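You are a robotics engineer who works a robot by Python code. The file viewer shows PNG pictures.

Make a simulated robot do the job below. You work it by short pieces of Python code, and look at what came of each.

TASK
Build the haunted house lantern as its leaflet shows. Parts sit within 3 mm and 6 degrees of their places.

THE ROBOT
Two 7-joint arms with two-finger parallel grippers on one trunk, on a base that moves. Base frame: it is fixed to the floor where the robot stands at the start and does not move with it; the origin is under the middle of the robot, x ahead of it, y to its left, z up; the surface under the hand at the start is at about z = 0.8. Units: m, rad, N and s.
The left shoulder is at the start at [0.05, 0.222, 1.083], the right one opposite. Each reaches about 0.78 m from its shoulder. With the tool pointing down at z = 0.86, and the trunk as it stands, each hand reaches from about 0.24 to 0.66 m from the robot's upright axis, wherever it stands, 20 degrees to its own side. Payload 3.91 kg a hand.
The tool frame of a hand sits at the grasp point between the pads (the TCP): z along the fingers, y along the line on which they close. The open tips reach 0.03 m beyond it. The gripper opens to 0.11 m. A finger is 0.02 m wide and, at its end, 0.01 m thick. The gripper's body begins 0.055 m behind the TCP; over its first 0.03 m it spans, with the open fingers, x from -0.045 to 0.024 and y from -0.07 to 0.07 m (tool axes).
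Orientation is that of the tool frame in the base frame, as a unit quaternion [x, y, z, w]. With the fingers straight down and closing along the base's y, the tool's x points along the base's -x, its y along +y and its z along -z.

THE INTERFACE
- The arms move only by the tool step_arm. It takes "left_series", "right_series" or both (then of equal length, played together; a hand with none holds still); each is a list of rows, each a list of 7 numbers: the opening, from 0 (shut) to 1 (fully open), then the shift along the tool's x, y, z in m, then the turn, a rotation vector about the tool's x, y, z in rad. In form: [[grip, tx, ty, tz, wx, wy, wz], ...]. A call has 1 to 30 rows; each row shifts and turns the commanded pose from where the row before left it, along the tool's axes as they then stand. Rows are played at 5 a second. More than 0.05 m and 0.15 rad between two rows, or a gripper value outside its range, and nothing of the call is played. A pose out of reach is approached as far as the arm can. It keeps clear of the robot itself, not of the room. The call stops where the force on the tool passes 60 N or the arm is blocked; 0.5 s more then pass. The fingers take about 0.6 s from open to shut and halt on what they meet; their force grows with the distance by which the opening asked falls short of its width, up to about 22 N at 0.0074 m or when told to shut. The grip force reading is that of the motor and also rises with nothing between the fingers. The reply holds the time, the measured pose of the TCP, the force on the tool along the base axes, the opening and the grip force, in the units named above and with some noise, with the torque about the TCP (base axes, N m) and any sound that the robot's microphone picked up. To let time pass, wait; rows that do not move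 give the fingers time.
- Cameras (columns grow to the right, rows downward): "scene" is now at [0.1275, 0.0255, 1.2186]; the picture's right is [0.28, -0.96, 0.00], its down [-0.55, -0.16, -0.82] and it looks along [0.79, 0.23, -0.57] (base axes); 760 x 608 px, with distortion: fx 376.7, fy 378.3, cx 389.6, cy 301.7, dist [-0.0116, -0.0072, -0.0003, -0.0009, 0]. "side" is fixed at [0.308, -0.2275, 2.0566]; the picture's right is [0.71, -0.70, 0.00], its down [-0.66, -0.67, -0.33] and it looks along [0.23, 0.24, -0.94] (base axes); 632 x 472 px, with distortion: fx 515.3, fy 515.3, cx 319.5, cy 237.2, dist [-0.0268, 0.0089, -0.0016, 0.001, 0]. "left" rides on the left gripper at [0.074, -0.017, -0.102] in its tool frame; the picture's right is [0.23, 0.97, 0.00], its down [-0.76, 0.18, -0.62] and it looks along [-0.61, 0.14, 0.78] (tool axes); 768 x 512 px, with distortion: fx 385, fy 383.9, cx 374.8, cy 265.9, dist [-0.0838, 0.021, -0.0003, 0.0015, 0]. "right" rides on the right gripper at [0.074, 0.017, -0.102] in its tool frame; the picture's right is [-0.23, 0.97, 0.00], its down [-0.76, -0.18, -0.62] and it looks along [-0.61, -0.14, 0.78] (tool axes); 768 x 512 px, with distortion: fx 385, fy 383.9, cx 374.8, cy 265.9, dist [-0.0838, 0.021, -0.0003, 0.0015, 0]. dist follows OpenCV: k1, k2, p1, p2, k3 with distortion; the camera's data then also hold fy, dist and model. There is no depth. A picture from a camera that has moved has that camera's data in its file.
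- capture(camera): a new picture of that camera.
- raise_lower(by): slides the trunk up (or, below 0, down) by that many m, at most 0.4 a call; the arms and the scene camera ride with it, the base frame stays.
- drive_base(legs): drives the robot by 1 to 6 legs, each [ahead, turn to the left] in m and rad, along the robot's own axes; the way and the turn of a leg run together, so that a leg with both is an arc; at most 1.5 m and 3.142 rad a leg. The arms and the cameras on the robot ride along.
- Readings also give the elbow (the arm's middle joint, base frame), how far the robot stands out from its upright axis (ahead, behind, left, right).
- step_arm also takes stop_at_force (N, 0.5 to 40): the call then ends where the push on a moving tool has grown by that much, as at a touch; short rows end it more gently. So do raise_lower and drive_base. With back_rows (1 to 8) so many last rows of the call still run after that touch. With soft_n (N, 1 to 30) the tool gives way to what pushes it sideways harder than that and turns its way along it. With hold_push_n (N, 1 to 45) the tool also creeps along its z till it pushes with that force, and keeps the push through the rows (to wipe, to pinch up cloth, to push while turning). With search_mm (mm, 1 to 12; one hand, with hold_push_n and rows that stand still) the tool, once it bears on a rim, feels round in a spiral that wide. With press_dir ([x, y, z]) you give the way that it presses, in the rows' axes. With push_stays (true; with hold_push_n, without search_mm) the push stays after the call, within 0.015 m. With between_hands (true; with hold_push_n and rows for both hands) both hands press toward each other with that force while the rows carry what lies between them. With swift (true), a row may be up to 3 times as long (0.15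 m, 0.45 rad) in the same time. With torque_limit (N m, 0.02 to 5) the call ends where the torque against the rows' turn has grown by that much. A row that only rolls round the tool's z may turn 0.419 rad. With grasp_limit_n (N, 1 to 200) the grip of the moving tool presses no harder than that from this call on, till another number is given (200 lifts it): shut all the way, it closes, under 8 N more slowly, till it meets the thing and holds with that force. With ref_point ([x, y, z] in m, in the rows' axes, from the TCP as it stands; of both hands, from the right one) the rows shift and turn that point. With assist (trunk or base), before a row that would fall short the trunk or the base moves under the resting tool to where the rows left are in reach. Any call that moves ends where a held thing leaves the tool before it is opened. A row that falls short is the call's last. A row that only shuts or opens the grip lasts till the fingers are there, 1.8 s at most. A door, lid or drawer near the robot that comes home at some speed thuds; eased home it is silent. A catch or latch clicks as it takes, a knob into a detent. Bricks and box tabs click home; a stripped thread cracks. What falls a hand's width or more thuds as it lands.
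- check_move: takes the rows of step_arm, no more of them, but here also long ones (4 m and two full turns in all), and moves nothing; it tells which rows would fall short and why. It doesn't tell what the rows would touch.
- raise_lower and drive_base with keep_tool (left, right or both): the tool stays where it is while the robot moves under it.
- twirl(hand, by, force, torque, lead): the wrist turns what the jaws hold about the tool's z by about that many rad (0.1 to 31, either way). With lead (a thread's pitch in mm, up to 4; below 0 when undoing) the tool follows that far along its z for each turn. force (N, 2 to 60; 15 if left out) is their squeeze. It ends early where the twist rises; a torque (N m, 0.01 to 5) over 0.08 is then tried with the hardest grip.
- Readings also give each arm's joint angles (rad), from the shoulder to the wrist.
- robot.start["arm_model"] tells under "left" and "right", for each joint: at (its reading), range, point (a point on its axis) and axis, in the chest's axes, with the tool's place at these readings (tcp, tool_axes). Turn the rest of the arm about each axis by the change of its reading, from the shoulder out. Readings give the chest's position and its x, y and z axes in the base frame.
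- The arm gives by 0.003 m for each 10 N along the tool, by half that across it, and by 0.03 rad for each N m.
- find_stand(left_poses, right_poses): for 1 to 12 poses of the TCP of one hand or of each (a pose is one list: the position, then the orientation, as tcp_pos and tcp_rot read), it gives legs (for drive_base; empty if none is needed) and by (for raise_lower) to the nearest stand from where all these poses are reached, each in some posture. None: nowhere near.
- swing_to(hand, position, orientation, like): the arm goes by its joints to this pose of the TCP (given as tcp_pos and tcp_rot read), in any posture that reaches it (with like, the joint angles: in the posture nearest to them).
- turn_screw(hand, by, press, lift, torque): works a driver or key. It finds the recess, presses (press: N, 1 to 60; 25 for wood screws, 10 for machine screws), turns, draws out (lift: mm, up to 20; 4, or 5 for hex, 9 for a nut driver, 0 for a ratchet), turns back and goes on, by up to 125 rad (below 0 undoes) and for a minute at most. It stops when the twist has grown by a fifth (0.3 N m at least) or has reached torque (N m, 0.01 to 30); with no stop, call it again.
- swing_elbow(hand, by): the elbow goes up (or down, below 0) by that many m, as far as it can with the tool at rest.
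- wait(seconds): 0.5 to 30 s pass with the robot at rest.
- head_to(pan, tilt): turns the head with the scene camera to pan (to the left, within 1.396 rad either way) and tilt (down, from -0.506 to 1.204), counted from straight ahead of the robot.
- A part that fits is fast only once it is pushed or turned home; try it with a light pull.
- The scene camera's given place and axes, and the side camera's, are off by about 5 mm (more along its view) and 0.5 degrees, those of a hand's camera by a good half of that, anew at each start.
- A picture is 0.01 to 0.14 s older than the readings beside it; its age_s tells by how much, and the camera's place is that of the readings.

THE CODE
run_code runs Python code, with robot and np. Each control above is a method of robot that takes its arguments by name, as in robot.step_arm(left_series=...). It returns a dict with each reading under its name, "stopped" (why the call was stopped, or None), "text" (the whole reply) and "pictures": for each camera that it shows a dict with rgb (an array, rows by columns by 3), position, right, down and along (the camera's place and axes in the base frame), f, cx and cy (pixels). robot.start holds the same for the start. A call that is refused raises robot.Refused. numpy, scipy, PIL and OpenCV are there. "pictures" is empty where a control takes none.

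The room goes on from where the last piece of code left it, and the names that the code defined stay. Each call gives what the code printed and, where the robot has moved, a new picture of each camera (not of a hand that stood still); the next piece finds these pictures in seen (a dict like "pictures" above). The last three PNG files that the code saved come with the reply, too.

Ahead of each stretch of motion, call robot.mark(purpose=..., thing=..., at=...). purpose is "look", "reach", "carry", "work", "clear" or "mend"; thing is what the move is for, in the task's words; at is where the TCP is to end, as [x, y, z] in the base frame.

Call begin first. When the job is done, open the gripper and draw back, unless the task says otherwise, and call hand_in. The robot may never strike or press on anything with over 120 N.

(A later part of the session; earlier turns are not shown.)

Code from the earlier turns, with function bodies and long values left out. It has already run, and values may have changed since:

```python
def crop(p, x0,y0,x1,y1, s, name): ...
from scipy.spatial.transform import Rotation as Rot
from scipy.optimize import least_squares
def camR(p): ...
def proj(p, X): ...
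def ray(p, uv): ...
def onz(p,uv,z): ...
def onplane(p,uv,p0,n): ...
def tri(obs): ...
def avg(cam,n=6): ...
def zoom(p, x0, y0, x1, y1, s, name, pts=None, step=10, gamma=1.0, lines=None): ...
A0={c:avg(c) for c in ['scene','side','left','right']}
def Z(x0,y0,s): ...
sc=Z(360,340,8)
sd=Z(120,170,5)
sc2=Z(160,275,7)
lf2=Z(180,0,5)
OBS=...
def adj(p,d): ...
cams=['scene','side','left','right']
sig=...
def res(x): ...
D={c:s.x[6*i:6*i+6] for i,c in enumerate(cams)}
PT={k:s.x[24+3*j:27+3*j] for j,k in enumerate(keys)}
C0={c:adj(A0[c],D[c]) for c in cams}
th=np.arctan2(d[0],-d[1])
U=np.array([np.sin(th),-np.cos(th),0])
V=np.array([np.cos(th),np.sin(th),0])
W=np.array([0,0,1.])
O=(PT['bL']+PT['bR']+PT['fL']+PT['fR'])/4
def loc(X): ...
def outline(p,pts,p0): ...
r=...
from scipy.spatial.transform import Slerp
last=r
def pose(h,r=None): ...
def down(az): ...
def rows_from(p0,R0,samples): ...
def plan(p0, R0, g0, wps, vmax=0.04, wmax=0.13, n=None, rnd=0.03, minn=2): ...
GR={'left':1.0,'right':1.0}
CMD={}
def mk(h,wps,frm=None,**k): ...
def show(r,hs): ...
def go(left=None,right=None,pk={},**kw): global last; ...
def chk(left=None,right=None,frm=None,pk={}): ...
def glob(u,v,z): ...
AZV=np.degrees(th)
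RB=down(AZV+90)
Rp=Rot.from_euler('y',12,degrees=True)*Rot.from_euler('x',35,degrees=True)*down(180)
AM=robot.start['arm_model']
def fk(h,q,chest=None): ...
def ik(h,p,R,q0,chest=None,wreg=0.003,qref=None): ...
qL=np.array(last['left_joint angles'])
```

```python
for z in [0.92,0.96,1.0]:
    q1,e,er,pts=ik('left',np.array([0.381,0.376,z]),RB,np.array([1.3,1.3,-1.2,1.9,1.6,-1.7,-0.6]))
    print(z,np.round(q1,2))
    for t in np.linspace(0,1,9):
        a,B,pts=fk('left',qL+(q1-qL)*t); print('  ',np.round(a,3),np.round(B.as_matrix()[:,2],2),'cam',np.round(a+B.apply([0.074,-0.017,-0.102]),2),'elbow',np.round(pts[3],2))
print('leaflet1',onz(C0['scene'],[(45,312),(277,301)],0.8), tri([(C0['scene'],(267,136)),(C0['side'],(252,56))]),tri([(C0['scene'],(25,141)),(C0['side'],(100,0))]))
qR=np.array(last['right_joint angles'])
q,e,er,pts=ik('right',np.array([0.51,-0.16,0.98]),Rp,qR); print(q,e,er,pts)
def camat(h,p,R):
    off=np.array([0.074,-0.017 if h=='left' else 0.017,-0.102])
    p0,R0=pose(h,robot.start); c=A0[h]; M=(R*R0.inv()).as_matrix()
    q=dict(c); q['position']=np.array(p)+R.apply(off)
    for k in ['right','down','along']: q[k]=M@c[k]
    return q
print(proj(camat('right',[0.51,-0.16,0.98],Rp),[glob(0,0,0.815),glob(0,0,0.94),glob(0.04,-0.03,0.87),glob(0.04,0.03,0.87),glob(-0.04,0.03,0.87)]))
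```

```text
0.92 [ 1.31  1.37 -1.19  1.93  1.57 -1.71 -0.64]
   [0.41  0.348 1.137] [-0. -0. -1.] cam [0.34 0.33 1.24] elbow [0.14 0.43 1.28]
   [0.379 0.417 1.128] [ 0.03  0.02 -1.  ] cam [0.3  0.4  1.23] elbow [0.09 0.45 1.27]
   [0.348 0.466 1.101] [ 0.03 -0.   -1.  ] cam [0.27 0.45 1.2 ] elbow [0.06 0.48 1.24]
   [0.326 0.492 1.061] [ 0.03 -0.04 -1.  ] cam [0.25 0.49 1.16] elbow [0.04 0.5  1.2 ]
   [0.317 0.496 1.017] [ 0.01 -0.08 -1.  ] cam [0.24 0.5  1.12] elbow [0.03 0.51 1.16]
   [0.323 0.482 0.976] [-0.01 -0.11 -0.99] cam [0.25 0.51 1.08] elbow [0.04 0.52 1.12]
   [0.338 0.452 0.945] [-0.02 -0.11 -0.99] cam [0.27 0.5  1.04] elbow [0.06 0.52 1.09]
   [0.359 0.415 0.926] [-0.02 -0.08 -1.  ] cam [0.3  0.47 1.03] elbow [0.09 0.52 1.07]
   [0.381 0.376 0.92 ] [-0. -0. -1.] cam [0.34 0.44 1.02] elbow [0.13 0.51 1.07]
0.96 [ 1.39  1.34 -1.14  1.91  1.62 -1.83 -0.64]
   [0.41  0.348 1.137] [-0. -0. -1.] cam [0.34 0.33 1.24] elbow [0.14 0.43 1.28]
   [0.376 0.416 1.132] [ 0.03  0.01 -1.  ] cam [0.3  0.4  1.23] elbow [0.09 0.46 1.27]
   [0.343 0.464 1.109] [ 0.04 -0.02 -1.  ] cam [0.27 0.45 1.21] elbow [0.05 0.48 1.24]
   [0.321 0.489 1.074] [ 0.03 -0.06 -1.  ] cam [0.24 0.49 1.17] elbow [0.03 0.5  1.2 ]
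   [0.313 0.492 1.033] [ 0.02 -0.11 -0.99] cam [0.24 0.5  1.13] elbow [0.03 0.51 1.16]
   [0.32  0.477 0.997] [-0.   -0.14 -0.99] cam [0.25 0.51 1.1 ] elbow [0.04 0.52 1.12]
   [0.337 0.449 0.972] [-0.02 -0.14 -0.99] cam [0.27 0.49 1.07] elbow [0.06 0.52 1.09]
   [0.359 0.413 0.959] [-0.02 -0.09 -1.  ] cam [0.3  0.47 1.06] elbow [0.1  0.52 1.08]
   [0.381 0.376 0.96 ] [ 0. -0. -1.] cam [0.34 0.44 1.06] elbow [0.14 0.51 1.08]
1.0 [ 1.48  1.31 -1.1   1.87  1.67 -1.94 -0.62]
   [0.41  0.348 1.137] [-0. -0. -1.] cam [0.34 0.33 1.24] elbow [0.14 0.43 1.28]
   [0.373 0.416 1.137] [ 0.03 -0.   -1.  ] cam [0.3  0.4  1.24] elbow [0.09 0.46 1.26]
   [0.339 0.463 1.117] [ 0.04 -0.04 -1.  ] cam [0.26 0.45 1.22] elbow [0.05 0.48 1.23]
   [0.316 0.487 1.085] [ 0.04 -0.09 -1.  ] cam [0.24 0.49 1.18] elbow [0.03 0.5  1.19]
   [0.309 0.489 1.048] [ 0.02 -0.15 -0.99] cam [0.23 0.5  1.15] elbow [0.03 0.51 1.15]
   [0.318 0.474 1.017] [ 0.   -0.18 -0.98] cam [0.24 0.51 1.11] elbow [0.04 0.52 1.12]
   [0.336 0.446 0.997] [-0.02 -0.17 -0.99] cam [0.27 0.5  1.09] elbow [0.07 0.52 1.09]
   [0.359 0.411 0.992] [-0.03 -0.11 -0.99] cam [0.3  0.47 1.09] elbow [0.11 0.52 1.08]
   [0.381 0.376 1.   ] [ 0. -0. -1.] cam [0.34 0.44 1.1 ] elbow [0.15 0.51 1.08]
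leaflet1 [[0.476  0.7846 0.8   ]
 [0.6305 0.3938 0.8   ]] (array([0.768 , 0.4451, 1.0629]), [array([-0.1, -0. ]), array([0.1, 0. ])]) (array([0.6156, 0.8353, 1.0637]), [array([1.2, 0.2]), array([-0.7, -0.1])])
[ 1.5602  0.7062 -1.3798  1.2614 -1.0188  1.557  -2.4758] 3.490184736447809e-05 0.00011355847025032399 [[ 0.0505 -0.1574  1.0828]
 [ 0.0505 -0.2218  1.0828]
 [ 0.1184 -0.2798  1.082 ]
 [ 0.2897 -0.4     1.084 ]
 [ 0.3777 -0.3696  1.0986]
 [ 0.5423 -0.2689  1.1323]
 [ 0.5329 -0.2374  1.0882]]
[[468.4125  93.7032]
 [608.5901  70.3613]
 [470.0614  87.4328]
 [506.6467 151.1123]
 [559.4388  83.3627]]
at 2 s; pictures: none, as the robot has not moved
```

```python
q1,e,er,pts=ik('left',np.array([0.381,0.376,0.92]),RB,np.array([1.3,1.3,-1.2,1.9,1.6,-1.7,-0.6]))
robot.mark(purpose='reach',thing='tea light',at=[0.381,0.376,0.836])
last=robot.swing_to(hand='left',position=[0.381,0.376,0.92],orientation=RB.as_quat().tolist(),like=q1.tolist())
show(last,['left'])
def snap(name,cams,n=4):
    S={c:avg(c,n) for c in cams}; S['r']=last; SN[name]=S
    for h in ['left','right']:
        if h in cams:
            p,R=pose(h); print(h,'cam in tool',R.inv().apply(S[h]['position']-p),R.inv().apply(S[h]['along']),'fk-reading',fk(h,last[h+'_joint angles'])[0]-p)
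    return S
SN={'start':dict(A0,r=robot.start)}
S=snap('overlight',['left','scene'])
zoom(S['scene'],15,125,295,320,5,'a.png',step=50)
```

```text
left pos [0.3813 0.3765 0.9195] loc [-352.5    1.9  919.5] az 111.03 z [-0.0028 -0.0005 -1.    ] w 0.11 gf 0.0 F [-0.1, -0.6, -0.4]  T [-0.01, -0.04, 0.0] q [1.19, 1.353, -1.056, 1.932, 1.546, -1.733, -0.648]
t 5.7 stopped None chest [0.0002, -0.0011, 1.0852] []
left cam in tool [ 0.0731 -0.0176 -0.1031] [-0.6068  0.142   0.7821] fk-reading [-0.     -0.0018  0.0003]
at 6 s; pictures: scene, left, side, a.png
```

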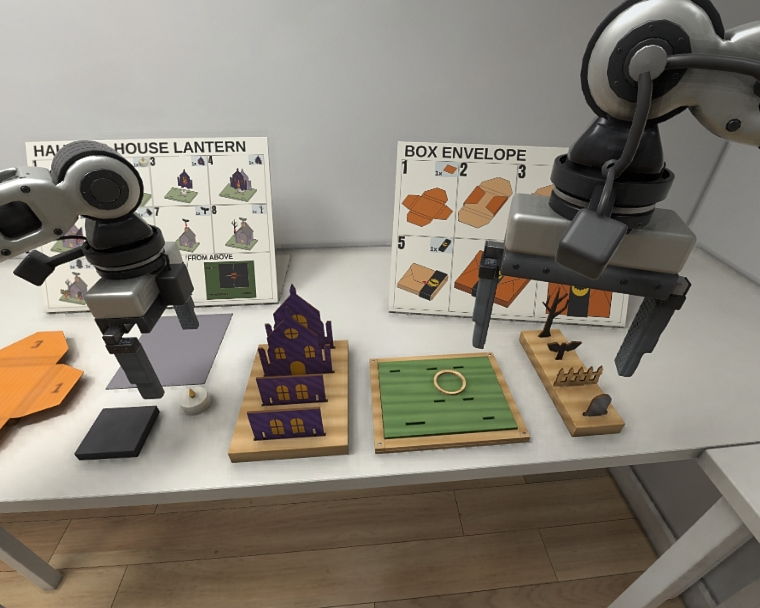

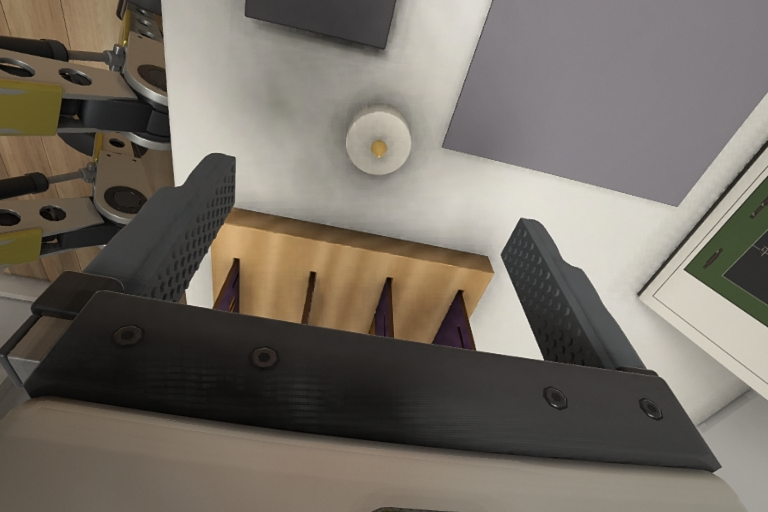

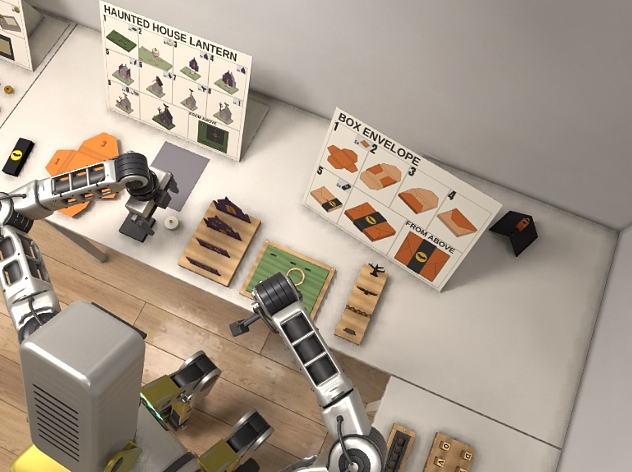

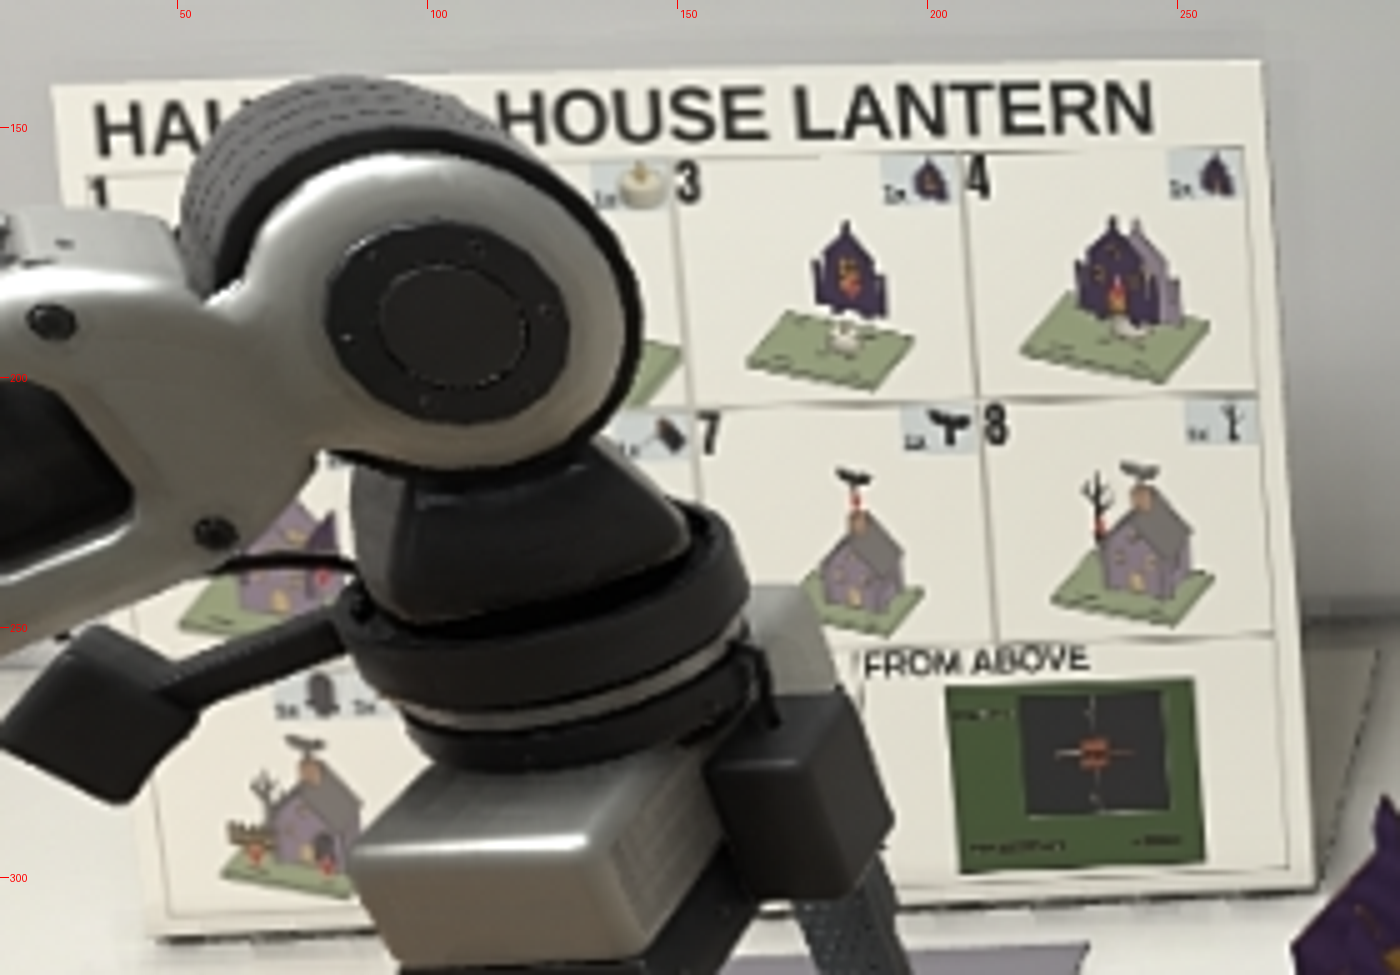

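```python
S=SN['overlight']; p,R=pose('left')
print(last['chest axes'],last['robot x, y, heading'],last['right_tcp_pos'])
tips=[p+R.apply([x,y,0.03]) for x in (-0.01,0.01) for y in (-0.055,0.055)]
cl=adj(S['left'],D['left'])
print(proj(S['left'],tips),proj(cl,tips))
zoom(S['left'],170,135,270,235,10,'a.png',pts=proj(cl,tips),gamma=0.7)
zoom(S['left'],480,200,580,300,10,'b.png',pts=proj(cl,tips),gamma=0.7)
circ=lambda c,r,z,n=40:np.array([[c[0]+r*np.cos(a),c[1]+r*np.sin(a),z] for a in np.linspace(0,2*np.pi,n)])
zoom(S['left'],220,80,520,330,4.5,'c.png',step=20,lines=[proj(cl,circ([0.3812,0.376],0.0178,0.817))],pts=proj(cl,[PT[k] for k in ['flame','sheetNR','rackFL','rackNL']]))
```

```text
[[1.0, 0.0, 0.0], [0.0, 1.0, 0.0], [0.0, 0.0, 1.0]] [-0.0038, -0.0008, -0.001] [0.402, -0.0422, 1.0208]
[[234.0598 199.4959]
 [494.839  250.1178]
 [234.7821 152.0849]
 [515.126  211.0624]] [[232.9964 201.1854]
 [495.1682 251.7084]
 [233.7676 153.4811]
 [515.606  212.5513]]
at 6 s; pictures: a.png, b.png, c.png
```

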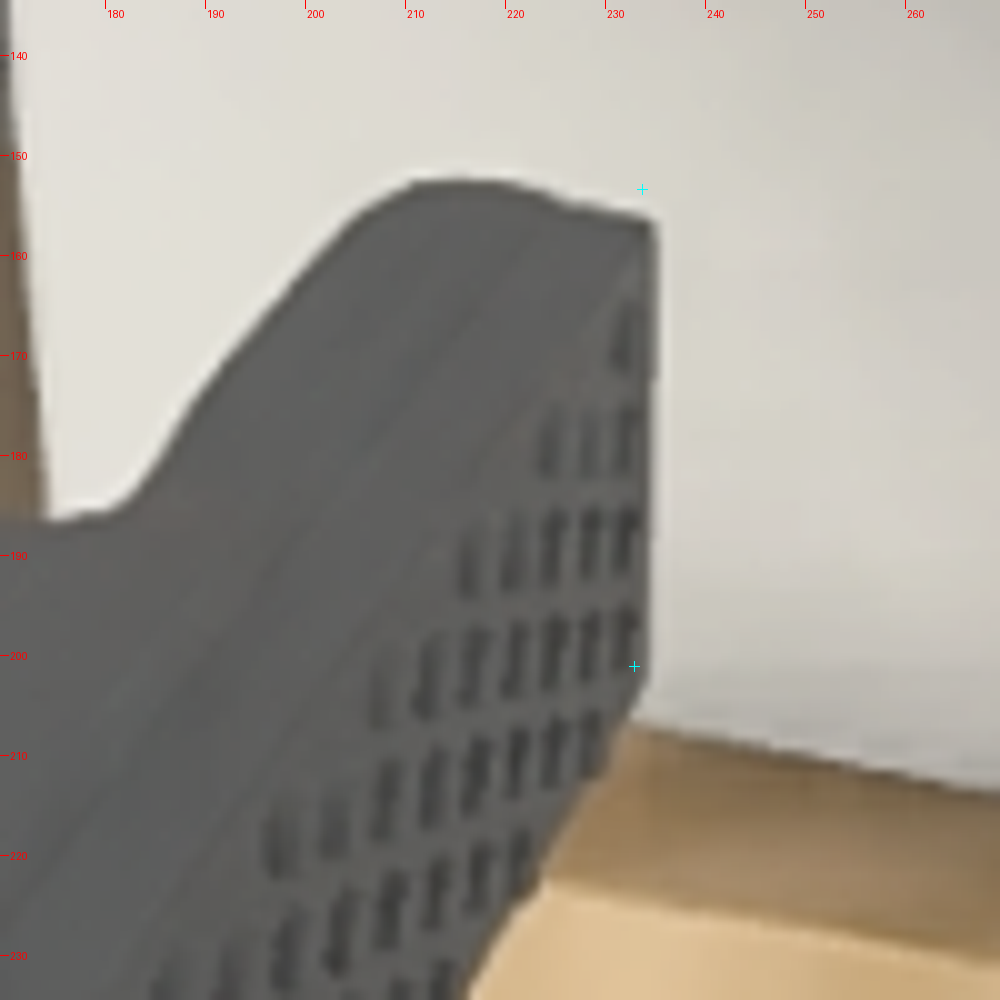

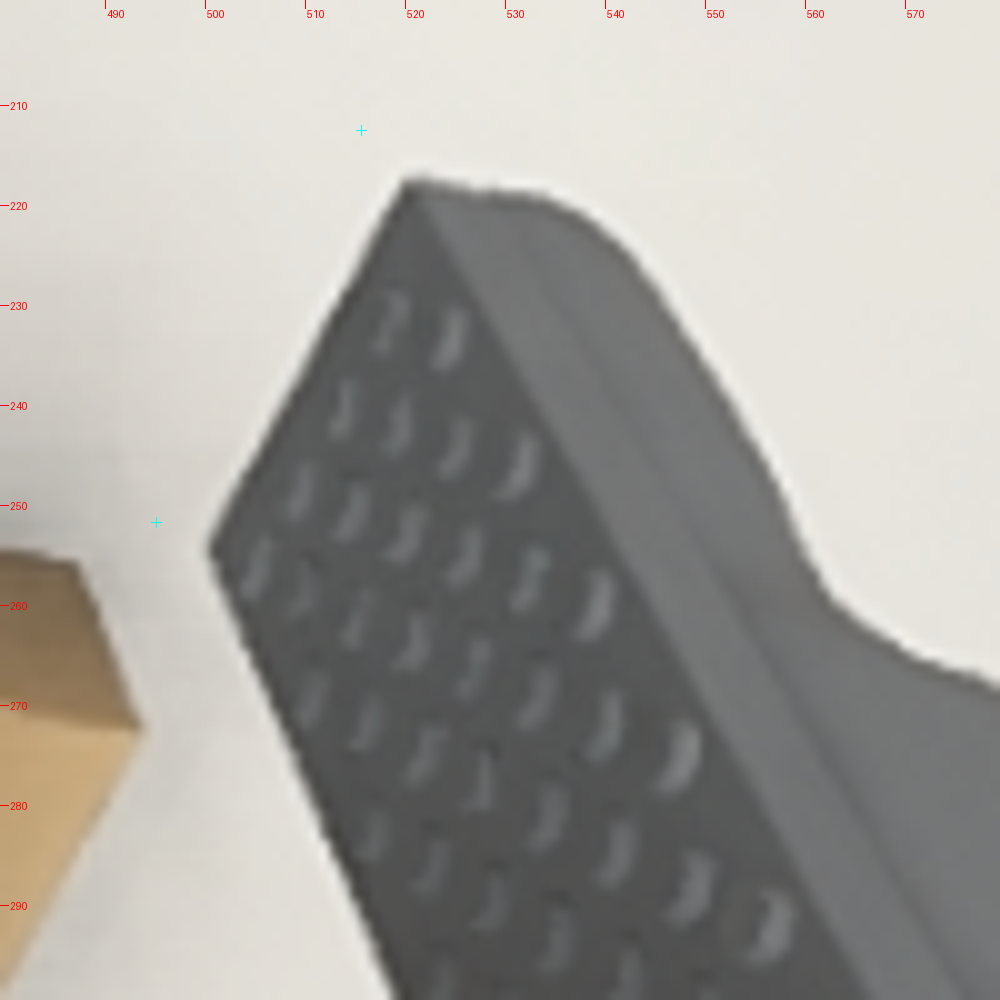

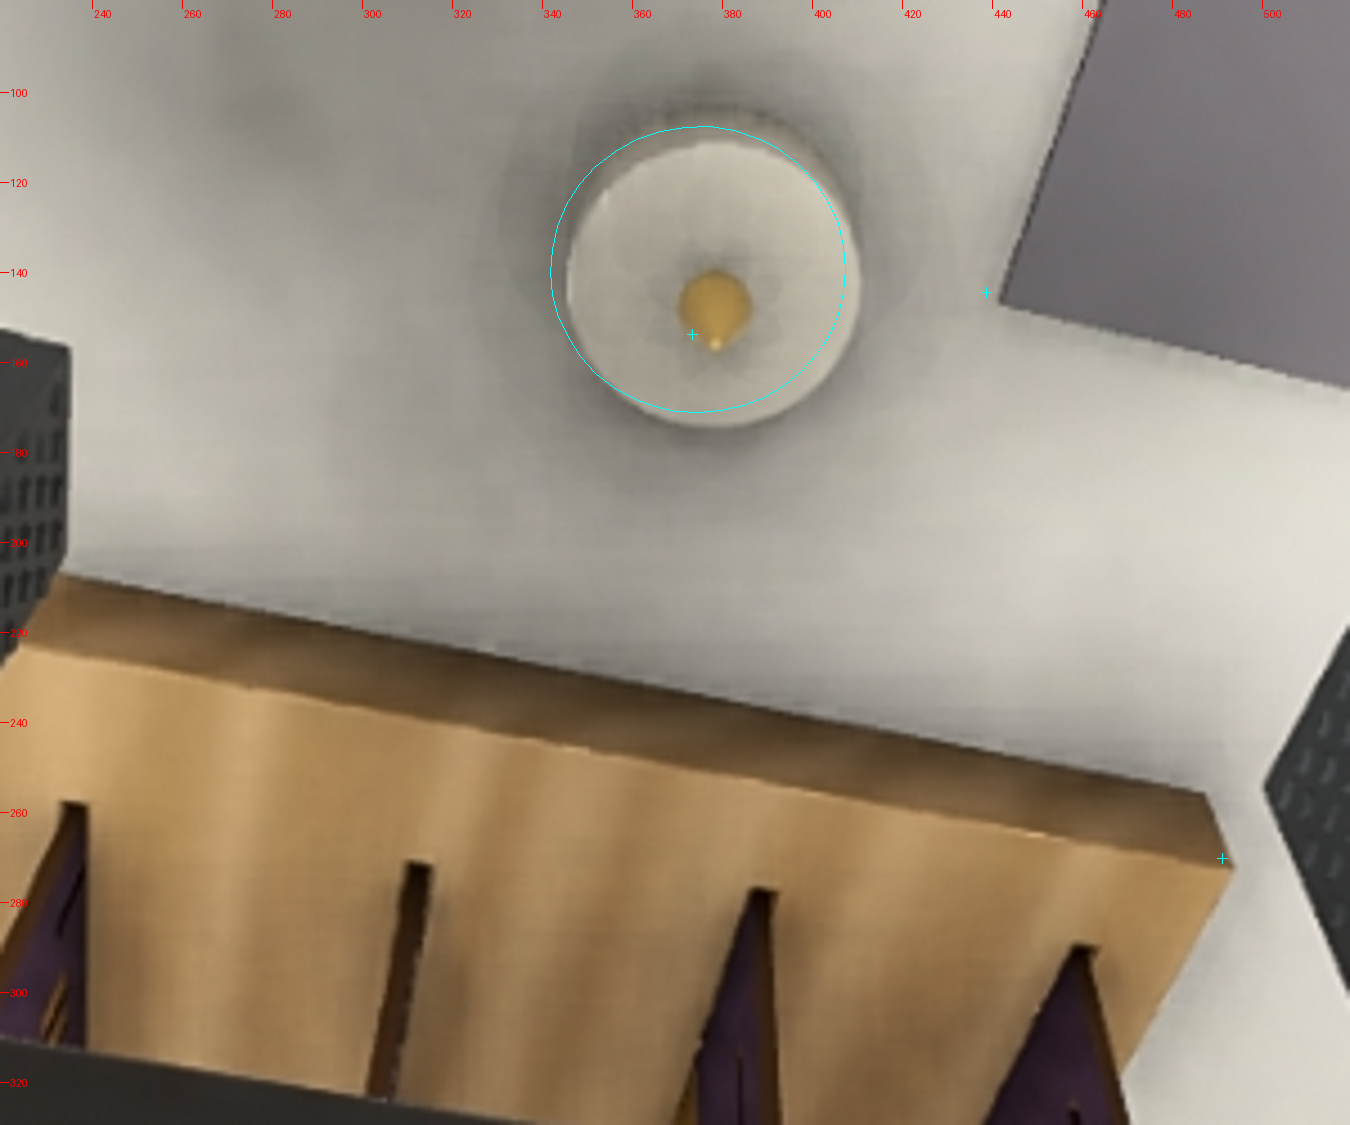

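```python
OFF={'left':np.array([0.074,-0.017,-0.102]),'right':np.array([0.074,0.017,-0.102])}
def nomR(h):
    # camera axes in the tool frame (rows right, down, along), symmetric mount
    s=1 if h=='left' else -1
    al=np.array([-0.607,s*0.1412,0.782]); al/=np.linalg.norm(al)
    ri=np.array([s*0.2268,0.974,0]); ri-=al*(ri@al); ri/=np.linalg.norm(ri)
    return np.array([ri,np.cross(al,ri),al])
def toolof(h,pic,dc=np.zeros(3)):
    R=Rot.from_matrix(camR(pic).T@nomR(h)); return pic['position']-R.apply(OFF[h]+dc),R
for n in SN:
    for h in ['left','right']:
        if h in SN[n]:
            a,B=toolof(h,SN[n][h]); p,R=pose(h,SN[n]['r']); print(n,h,a-p,(R.inv()*B).as_rotvec())
OB={k:{('start',c):uv for c,uv in o.items()} for k,o in OBS.items()}
def add(view,cam,d):
    for k,uv in d.items(): OB.setdefault(k,{})[(view,cam)]=tuple(uv)
z=Z(220,80,4.5)
add('overlight','left',{'flame':z(716,346),'sheetNR':z(1000,302),'rackFL':z(1232,868)})
del OB['flame'][('start','left')]; del OB['flame'][('start','side')]
FING={'left':[((1,-1),0.11,(235.0,156.5)),((-1,-1),0.11,(234.2,202.3)),((1,1),0.11,(520.0,217.2)),((-1,1),0.11,(500.2,254.4))],'right':[]}
zoom(A0['right'],200,195,300,295,10,'a.png',gamma=0.7)
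zoom(A0['right'],490,130,590,230,10,'b.png',gamma=0.7)
```

```text
start left [ 0.0027 -0.0005  0.0004] [0.0009 0.0002 0.0004]
start right [-0.0007  0.0002 -0.0006] [ 0.0006 -0.0023  0.0014]
overlight left [-0.0002 -0.001   0.0011] [-0.0014  0.0004  0.0006]
at 6 s; pictures: a.png, b.png
```

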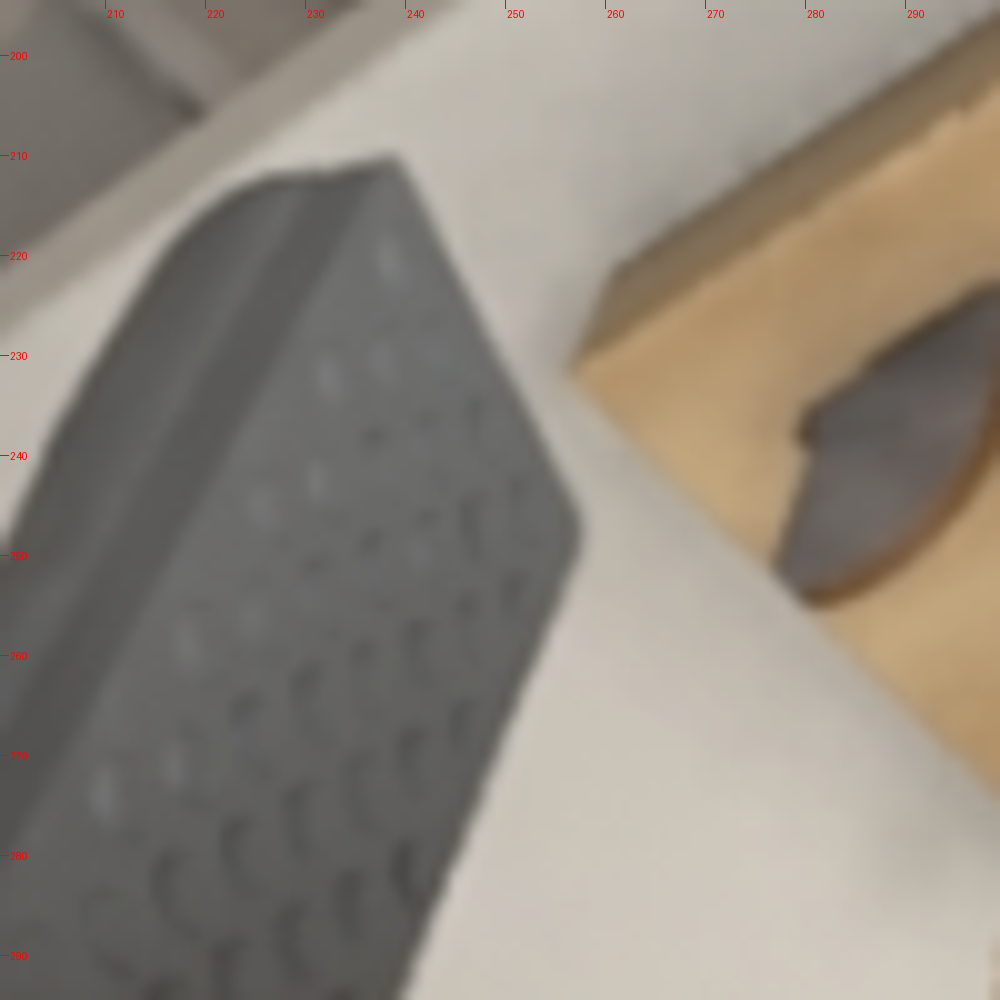

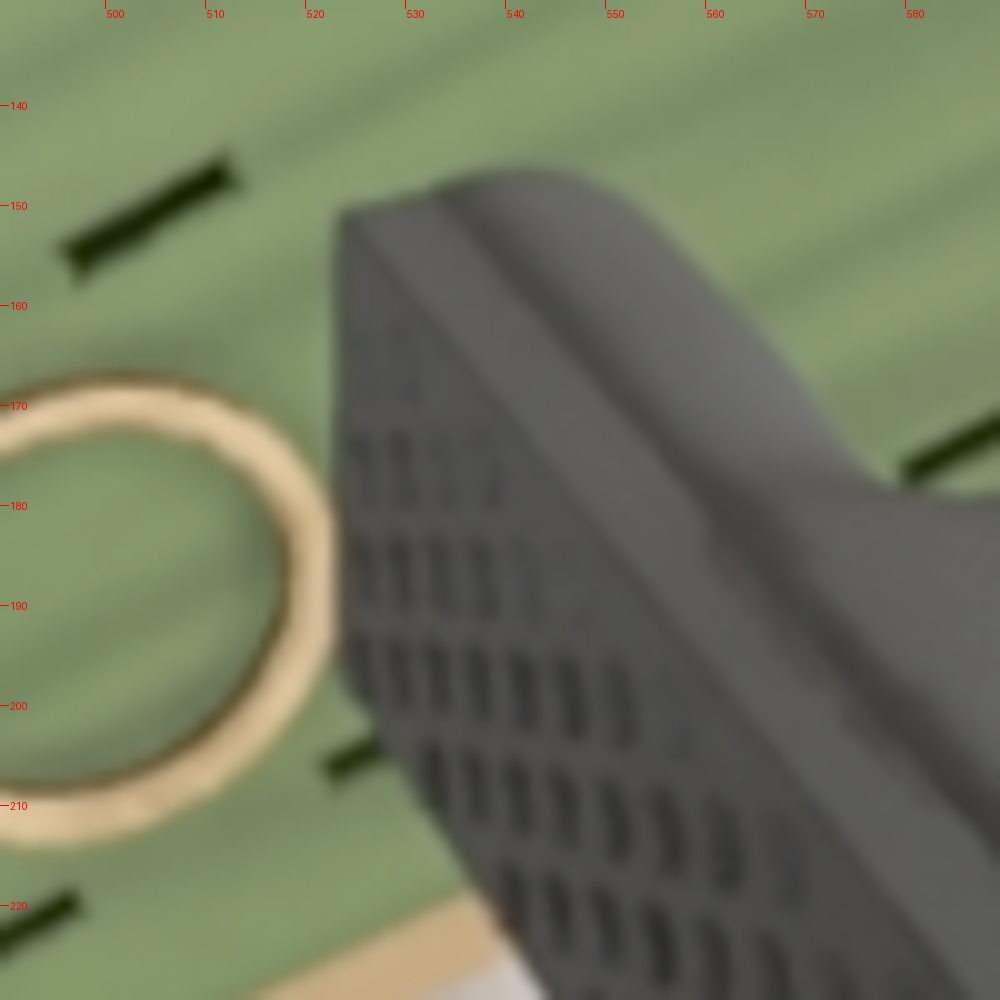

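```python
FING['right']=[((1,-1),0.11,(239.2,209.8)),((-1,-1),0.11,(257.9,247.2)),((1,1),0.11,(523.3,150.5)),((-1,1),0.11,(523.3,197.0))]
PLANES=[['tree','bL','bR','fL','fR','fence','tomb'],['sFL','sFR','sNL','sNR'],['rackFL','rackFR','rackNL','rackNR']]
def toolcam(h,d):
    # the camera as seen in the tool frame
    c=dict(A0[h]); c['position']=OFF[h].copy(); c['right'],c['down'],c['along']=nomR(h); return adj(c,d)
VE={}
def bundle(vs=(0.0006,0.0012),verbose=True):
    global D,PT,FD,VE
    ks=[k for k in OB if len(OB[k])>=2]
    views=sorted({v for k in ks for v in OB[k] if v[1] in('left','right') or (v[1]=='scene' and v[0]!='start')})
    nv=len(views); o1=27; o2=o1+6*nv
    byview={}
    for j,k in enumerate(ks):
        for v,uv in OB[k].items(): byview.setdefault(v,[]).append((j,uv))
    def camv(x,v):
        c=adj(SN[v[0]][v[1]],x[6*cams.index(v[1]):6*cams.index(v[1])+6])
        if v in views: i=views.index(v); c=adj(c,x[o1+6*i:o1+6*i+6])
        return c
    def res(x,det=False):
        r=[x[6*i:6*i+6]/np.array(sig[c]) for i,c in enumerate(cams)]
        r.append(x[24:27]/np.array([0.0005,0.001,0.0004]))
        r.append((x[o1:o2].reshape(-1,6)/np.array([vs[0]]*3+[vs[1]]*3)).ravel())
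        X=x[o2:].reshape(-1,3)
        for v,L in byview.items():
            e=proj(camv(x,v),X[[j for j,_ in L]])-np.array([uv for _,uv in L]); r.append(e.ravel()/0.35)
            if det: print(v,'rms',round(float(np.sqrt((e**2).mean())),2),[(ks[L[i][0]],np.round(e[i],1).tolist()) for i in range(len(L)) if np.abs(e[i]).max()>0.8])
        for h in FING:
            c=toolcam(h,x[6*cams.index(h):6*cams.index(h)+6])
            e=proj(c,[[s[0]*(0.01+x[24]),s[1]*(w/2+x[26]),0.03+x[25]] for s,w,_ in FING[h]])-np.array([uv for _,_,uv in FING[h]]); r.append(e.ravel()/0.4)
            if det: print(h,'fing',np.round(e,1).tolist())
        for pl in PLANES:
            zs=np.array([X[ks.index(k),2] for k in pl if k in ks]); r.append((zs-zs.mean())/0.0001)
        return np.concatenate(r)
    x0=np.r_[np.concatenate([D[c] for c in cams]),np.zeros(3),np.concatenate([VE.get(v,np.zeros(6)) for v in views]),np.concatenate([PT[k] if k in PT else tri([(adj(SN[v[0]][v[1]],D[v[1]]),uv) for v,uv in OB[k].items()])[0] for k in ks])]
    s=least_squares(res,x0,loss='soft_l1',f_scale=2,x_scale=0.001,max_nfev=30)
    D={c:s.x[6*i:6*i+6] for i,c in enumerate(cams)}; FD=s.x[24:27]
    VE={v:s.x[o1+6*i:o1+6*i+6] for i,v in enumerate(views)}
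    for j,k in enumerate(ks): PT[k]=s.x[o2+3*j:o2+3*j+3]
    if verbose:
        res(s.x,True); print('cost',s.cost,'FD',FD)
        for c in cams: print(c,D[c]*1000)
        for v in views: print(v,np.round(VE[v]*1000,1))
def CAM(n,c):
    p=adj(SN[n][c],D[c]); return adj(p,VE[(n,c)]) if (n,c) in VE else p
def TOOL(n,h):
    c=CAM(n,h); t=toolcam(h,D[h]); R=Rot.from_matrix(camR(c).T@camR(t)); return c['position']-R.apply(t['position']),R
bundle()
for k in ['bL','bR','fL','fR','flame','sheetNR','backTip','frontTip']: print(k,PT[k])
c=CAM('overlight','left'); z=Z(220,80,4.5)
pts=onz(c,[z(567,285),z(861,280),z(715,141),z(716,428)],0.8175); print(pts,pts.mean(0))
print(TOOL('overlight','left')[0],pose('left')[0])
```

```text
('start', 'scene') rms 0.16 []
('start', 'right') rms 0.13 []
('start', 'left') rms 0.12 []
('start', 'side') rms 0.22 []
('overlight', 'left') rms 0.06 []
left fing [[0.0, 0.0], [-0.1, 0.1], [0.2, -0.2], [-0.2, 0.1]]
right fing [[-0.1, -0.0], [0.2, 0.3], [0.0, 0.2], [-0.2, -0.5]]
cost 23.821159630522608 FD [-0.0004 -0.0001  0.0003]
scene [  0.4247   2.4199   3.0711 -10.272    4.9199  -7.3293]
side [ 0.8654 -1.3138 -2.6938 -2.1216  9.7458  2.0151]
left [-2.5549 -0.5662  1.8204  1.6222  4.7062 -0.6278]
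right [-2.129   1.7696  0.5311 -1.495   4.0881 -3.3132]
('overlight', 'left') [-0.  -0.2  0.1  0.2 -0.1 -0.1]
('start', 'left') [-0.2 -0.   0.1  0.   0.4  0.2]
('start', 'right') [ 0.1  0.1 -0.3 -0.   0.5  0.3]
bL [0.5298 0.074  0.8133]
bR [0.5442 0.0367 0.8133]
fL [0.4739 0.0522 0.8132]
fR [0.4882 0.0149 0.8133]
flame [0.3829 0.3735 0.8315]
sheetNR [0.4182 0.389  0.7992]
backTip [0.51   0.2743 0.9369]
frontTip [0.4616 0.2554 0.9369]
[[0.367  0.3652 0.8175]
 [0.3959 0.3856 0.8175]
 [0.372  0.3892 0.8175]
 [0.3925 0.3599 0.8175]] [0.3819 0.375  0.8175]
[0.3811 0.3756 0.9204] [0.3813 0.3765 0.9195]
at 6 s; pictures: none, as the robot has not moved
```

```python
robot.mark(purpose='reach',thing='tea light',at=[0.3823,0.3757,0.8345])
go(left=[([0.3823,0.3757,0.87],RB,0.52),([0.3823,0.3757,0.8345],RB,0.48)],right=[([0.51,-0.16,0.98],Rp,0.35)],pk=dict(vmax=0.025,wmax=0.1))
S=snap('atlight',['left','right'],3)
print(TOOL('atlight','left')[0])
zoom(S['left'],260,130,500,340,5,'a.png',step=20)
```

```text
left pos [0.3813 0.3753 0.8346] loc [-351.3    1.5  834.6] az 111.51 z [ 0.0039  0.0022 -1.    ] w 0.0537 gf 0.1 F [-0.5, -0.1, 0.6]  T [-0.03, 0.02, -0.01] q [1.059, 1.349, -1.197, 1.916, 1.422, -1.487, -0.641]
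right pos [ 0.5113 -0.1578  0.9808] loc [192.7 -69.8 980.8] az -179.76 z [-0.1756  0.5734 -0.8003] w 0.0379 gf 0.1 F [-1.0, -0.4, 0.6]  T [0.03, -0.02, -0.02] q [1.555, 0.7, -1.381, 1.258, -1.019, 1.553, -2.477]
t 8.2 stopped None chest [0.0003, -0.001, 1.0855] ["left joints allow a turn about the tool's z of: [2.269, -3.665]", "right joints allow a turn about the tool's z of: [5.934, -0.524]"]
left cam in tool [ 0.0728 -0.0168 -0.1022] [-0.6071  0.1436  0.7816] fk-reading [ 0.0007 -0.0011 -0.0004]
right cam in tool [ 0.0749  0.0156 -0.1   ] [-0.6073 -0.1407  0.7819] fk-reading [-0.0011 -0.0012 -0.0008]
[0.3822 0.3744 0.8349]
at 8 s; pictures: scene, right, left, side, a.png
```

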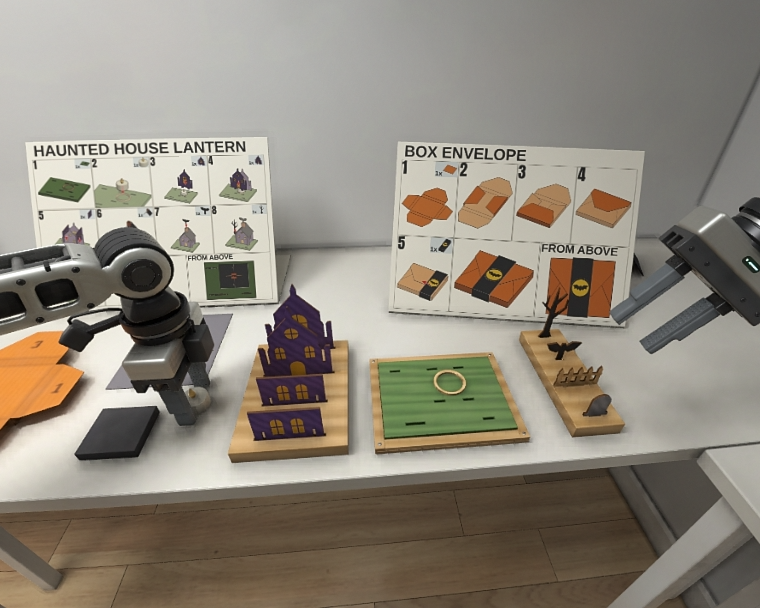

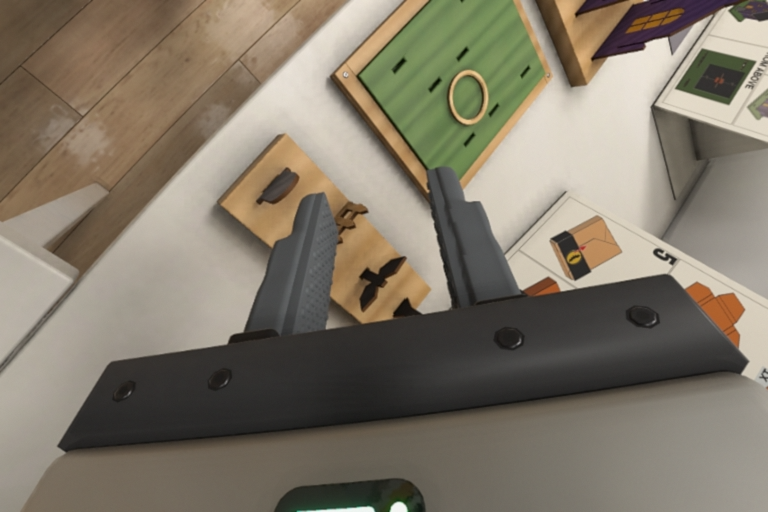

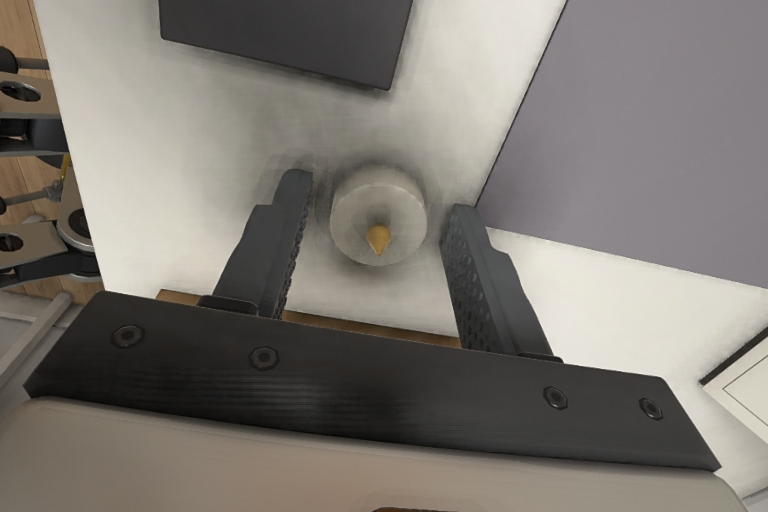

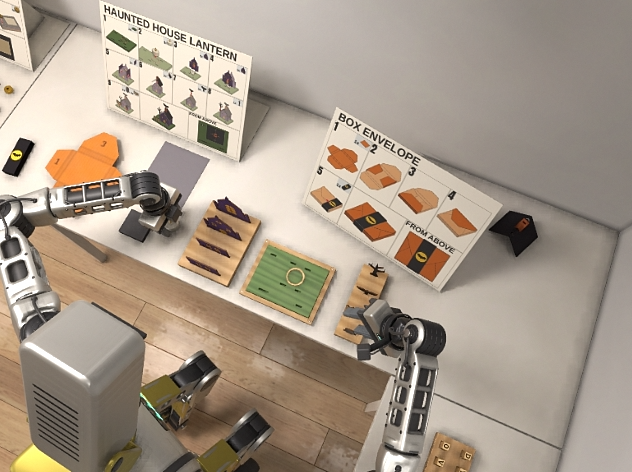

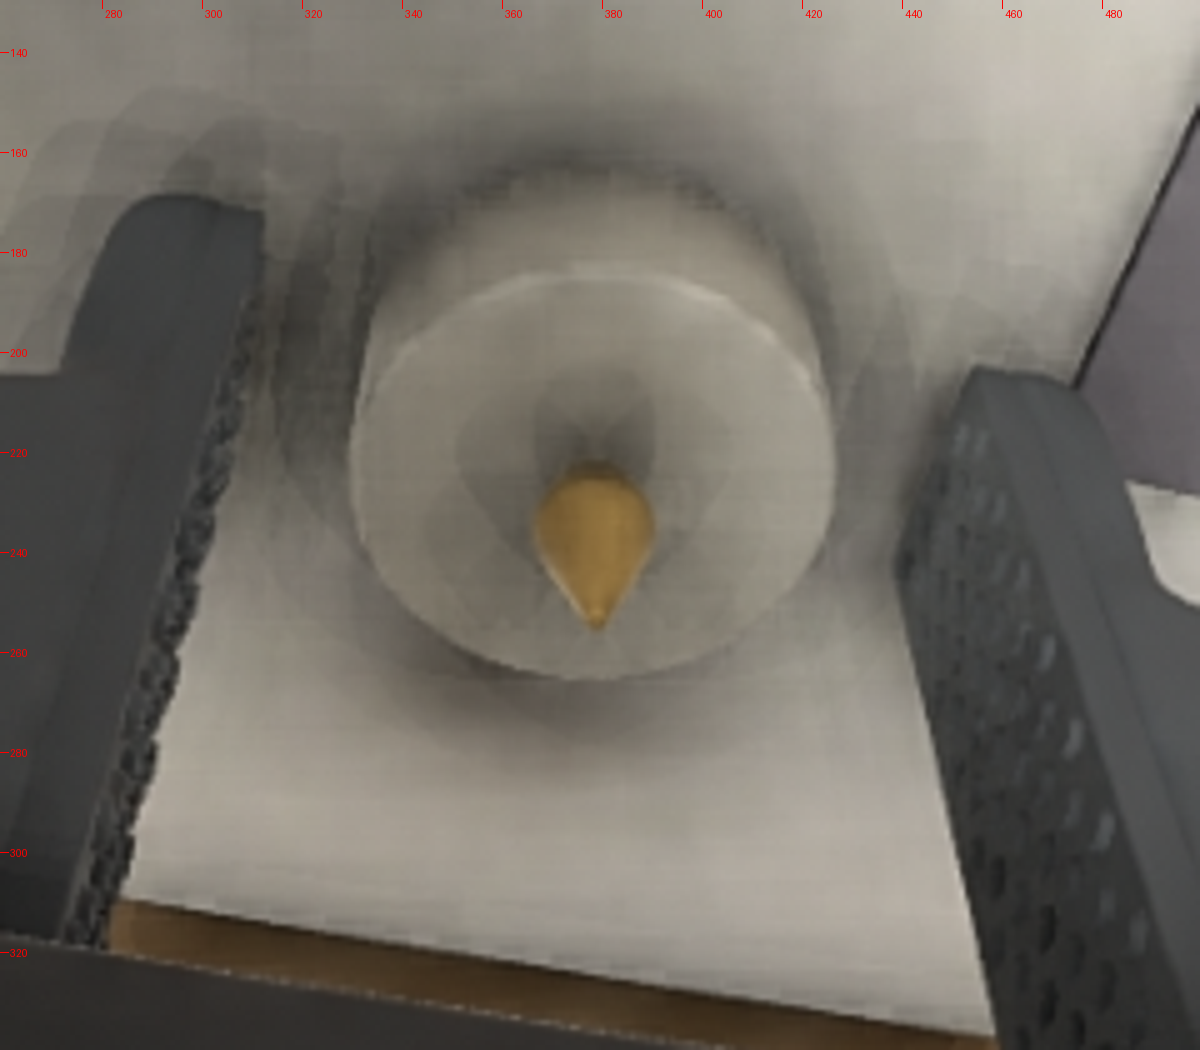

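```python
def grip(h,g,n=1,**kw):
    global last
    last=robot.step_arm(**{h+'_series':[[g,0,0,0,0,0,0]]*n},**kw); GR[h]=g; show(last,[h]); return last
grip('left',0.0,grasp_limit_n=14)
O=(PT['bL']+PT['bR']+PT['fL']+PT['fR'])/4; print(O)
if 0.03<last['left_gripper_width']<0.04:
    robot.mark(purpose='carry',thing='tea light',at=glob(0,0,0.849).tolist())
    p=CMD['left'][0]
    go(left=[([p[0],p[1],0.99],RB,0),(glob(-0.14,0,0.99),RB,0),(glob(0,0,0.94),RB,0),(glob(0,0,0.885),RB,0)],pk=dict(vmax=0.035,rnd=0.04))
    S=snap('overring',['left','right','scene'],4)
    print(loc(TOOL('overring','left')[0]))
```

```text
left pos [0.3812 0.3753 0.8346] loc [-351.4    1.4  834.6] az 111.51 z [ 0.0039  0.0022 -1.    ] w 0.0341 gf 12.9 F [-0.2, -0.2, 0.1] [0.17, 0.14, -0.05] T [0.02, 0.01, -0.03] q [1.059, 1.349, -1.197, 1.918, 1.421, -1.487, -0.641]
t 9.3 stopped None chest [0.0002, -0.0011, 1.0855] ["left joints allow a turn about the tool's z of: [2.269, -3.665]"]
[0.509  0.0444 0.8133]
left pos [0.5125 0.0436 0.8851] loc [  2.    2.9 885.1] az 111.51 z [ 0.0039  0.0022 -1.    ] w 0.0341 gf 12.5 F [-0.9, 0.1, -1.0]  T [0.0, 0.03, -0.03] q [1.513, 0.257, -1.515, 1.278, 1.499, -1.593, -0.175]
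t 13.3 stopped None chest [0.0001, 0.0003, 1.0876] ["left joints allow a turn about the tool's z of: [2.793, -3.142]"]
left cam in tool [ 0.0735 -0.0178 -0.1042] [-0.6074  0.1424  0.7815] fk-reading [-0.0007  0.0009  0.0021]
right cam in tool [ 0.0755  0.0163 -0.1002] [-0.6066 -0.1426  0.7821] fk-reading [-0.0013  0.0003  0.0002]
[[0.0026 0.0023 0.8874]]
at 13 s; pictures: scene, left, side
```

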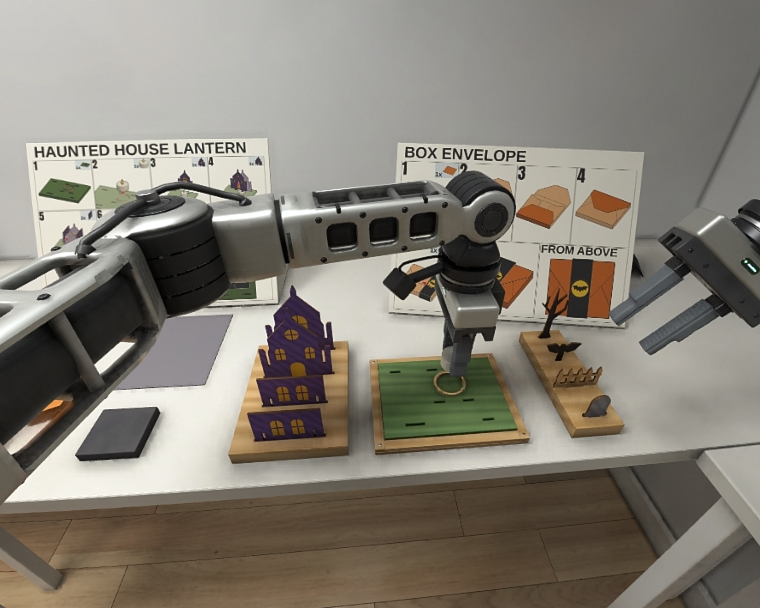

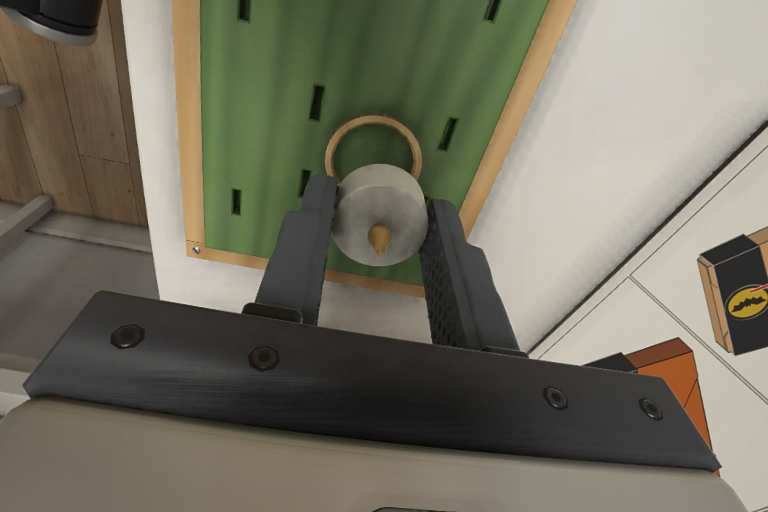

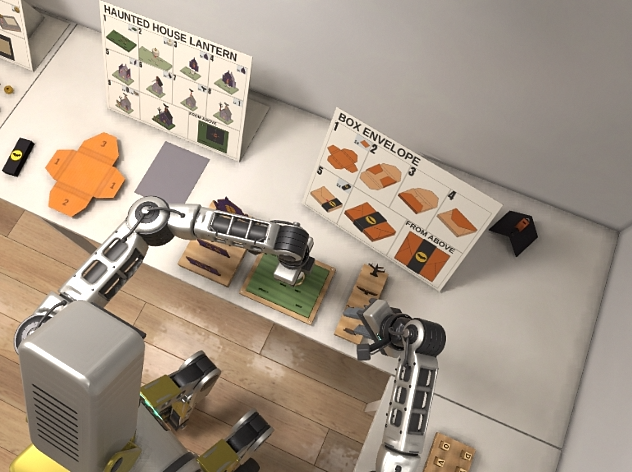

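```python
S=SN['overring']
ks=['tree','bL','bR','fL','fR','fence','tomb','sNR','sFR','sNL','sFL']
c=CAM('overring','left')
zoom(c,180,80,480,280,5,'a.png',step=20,pts=proj(c,[PT[k] for k in ks]),gamma=0.8)
c=CAM('atlight','right')
zoom(c,325,0,575,200,6,'b.png',step=20,pts=proj(c,[PT[k] for k in ks]),gamma=0.8)
c=CAM('overring','right')
zoom(c,325,0,625,200,5,'c.png',step=20,pts=proj(c,[PT[k] for k in ks]),gamma=0.8)
```

```text
at 13 s; pictures: a.png, b.png, c.png
```

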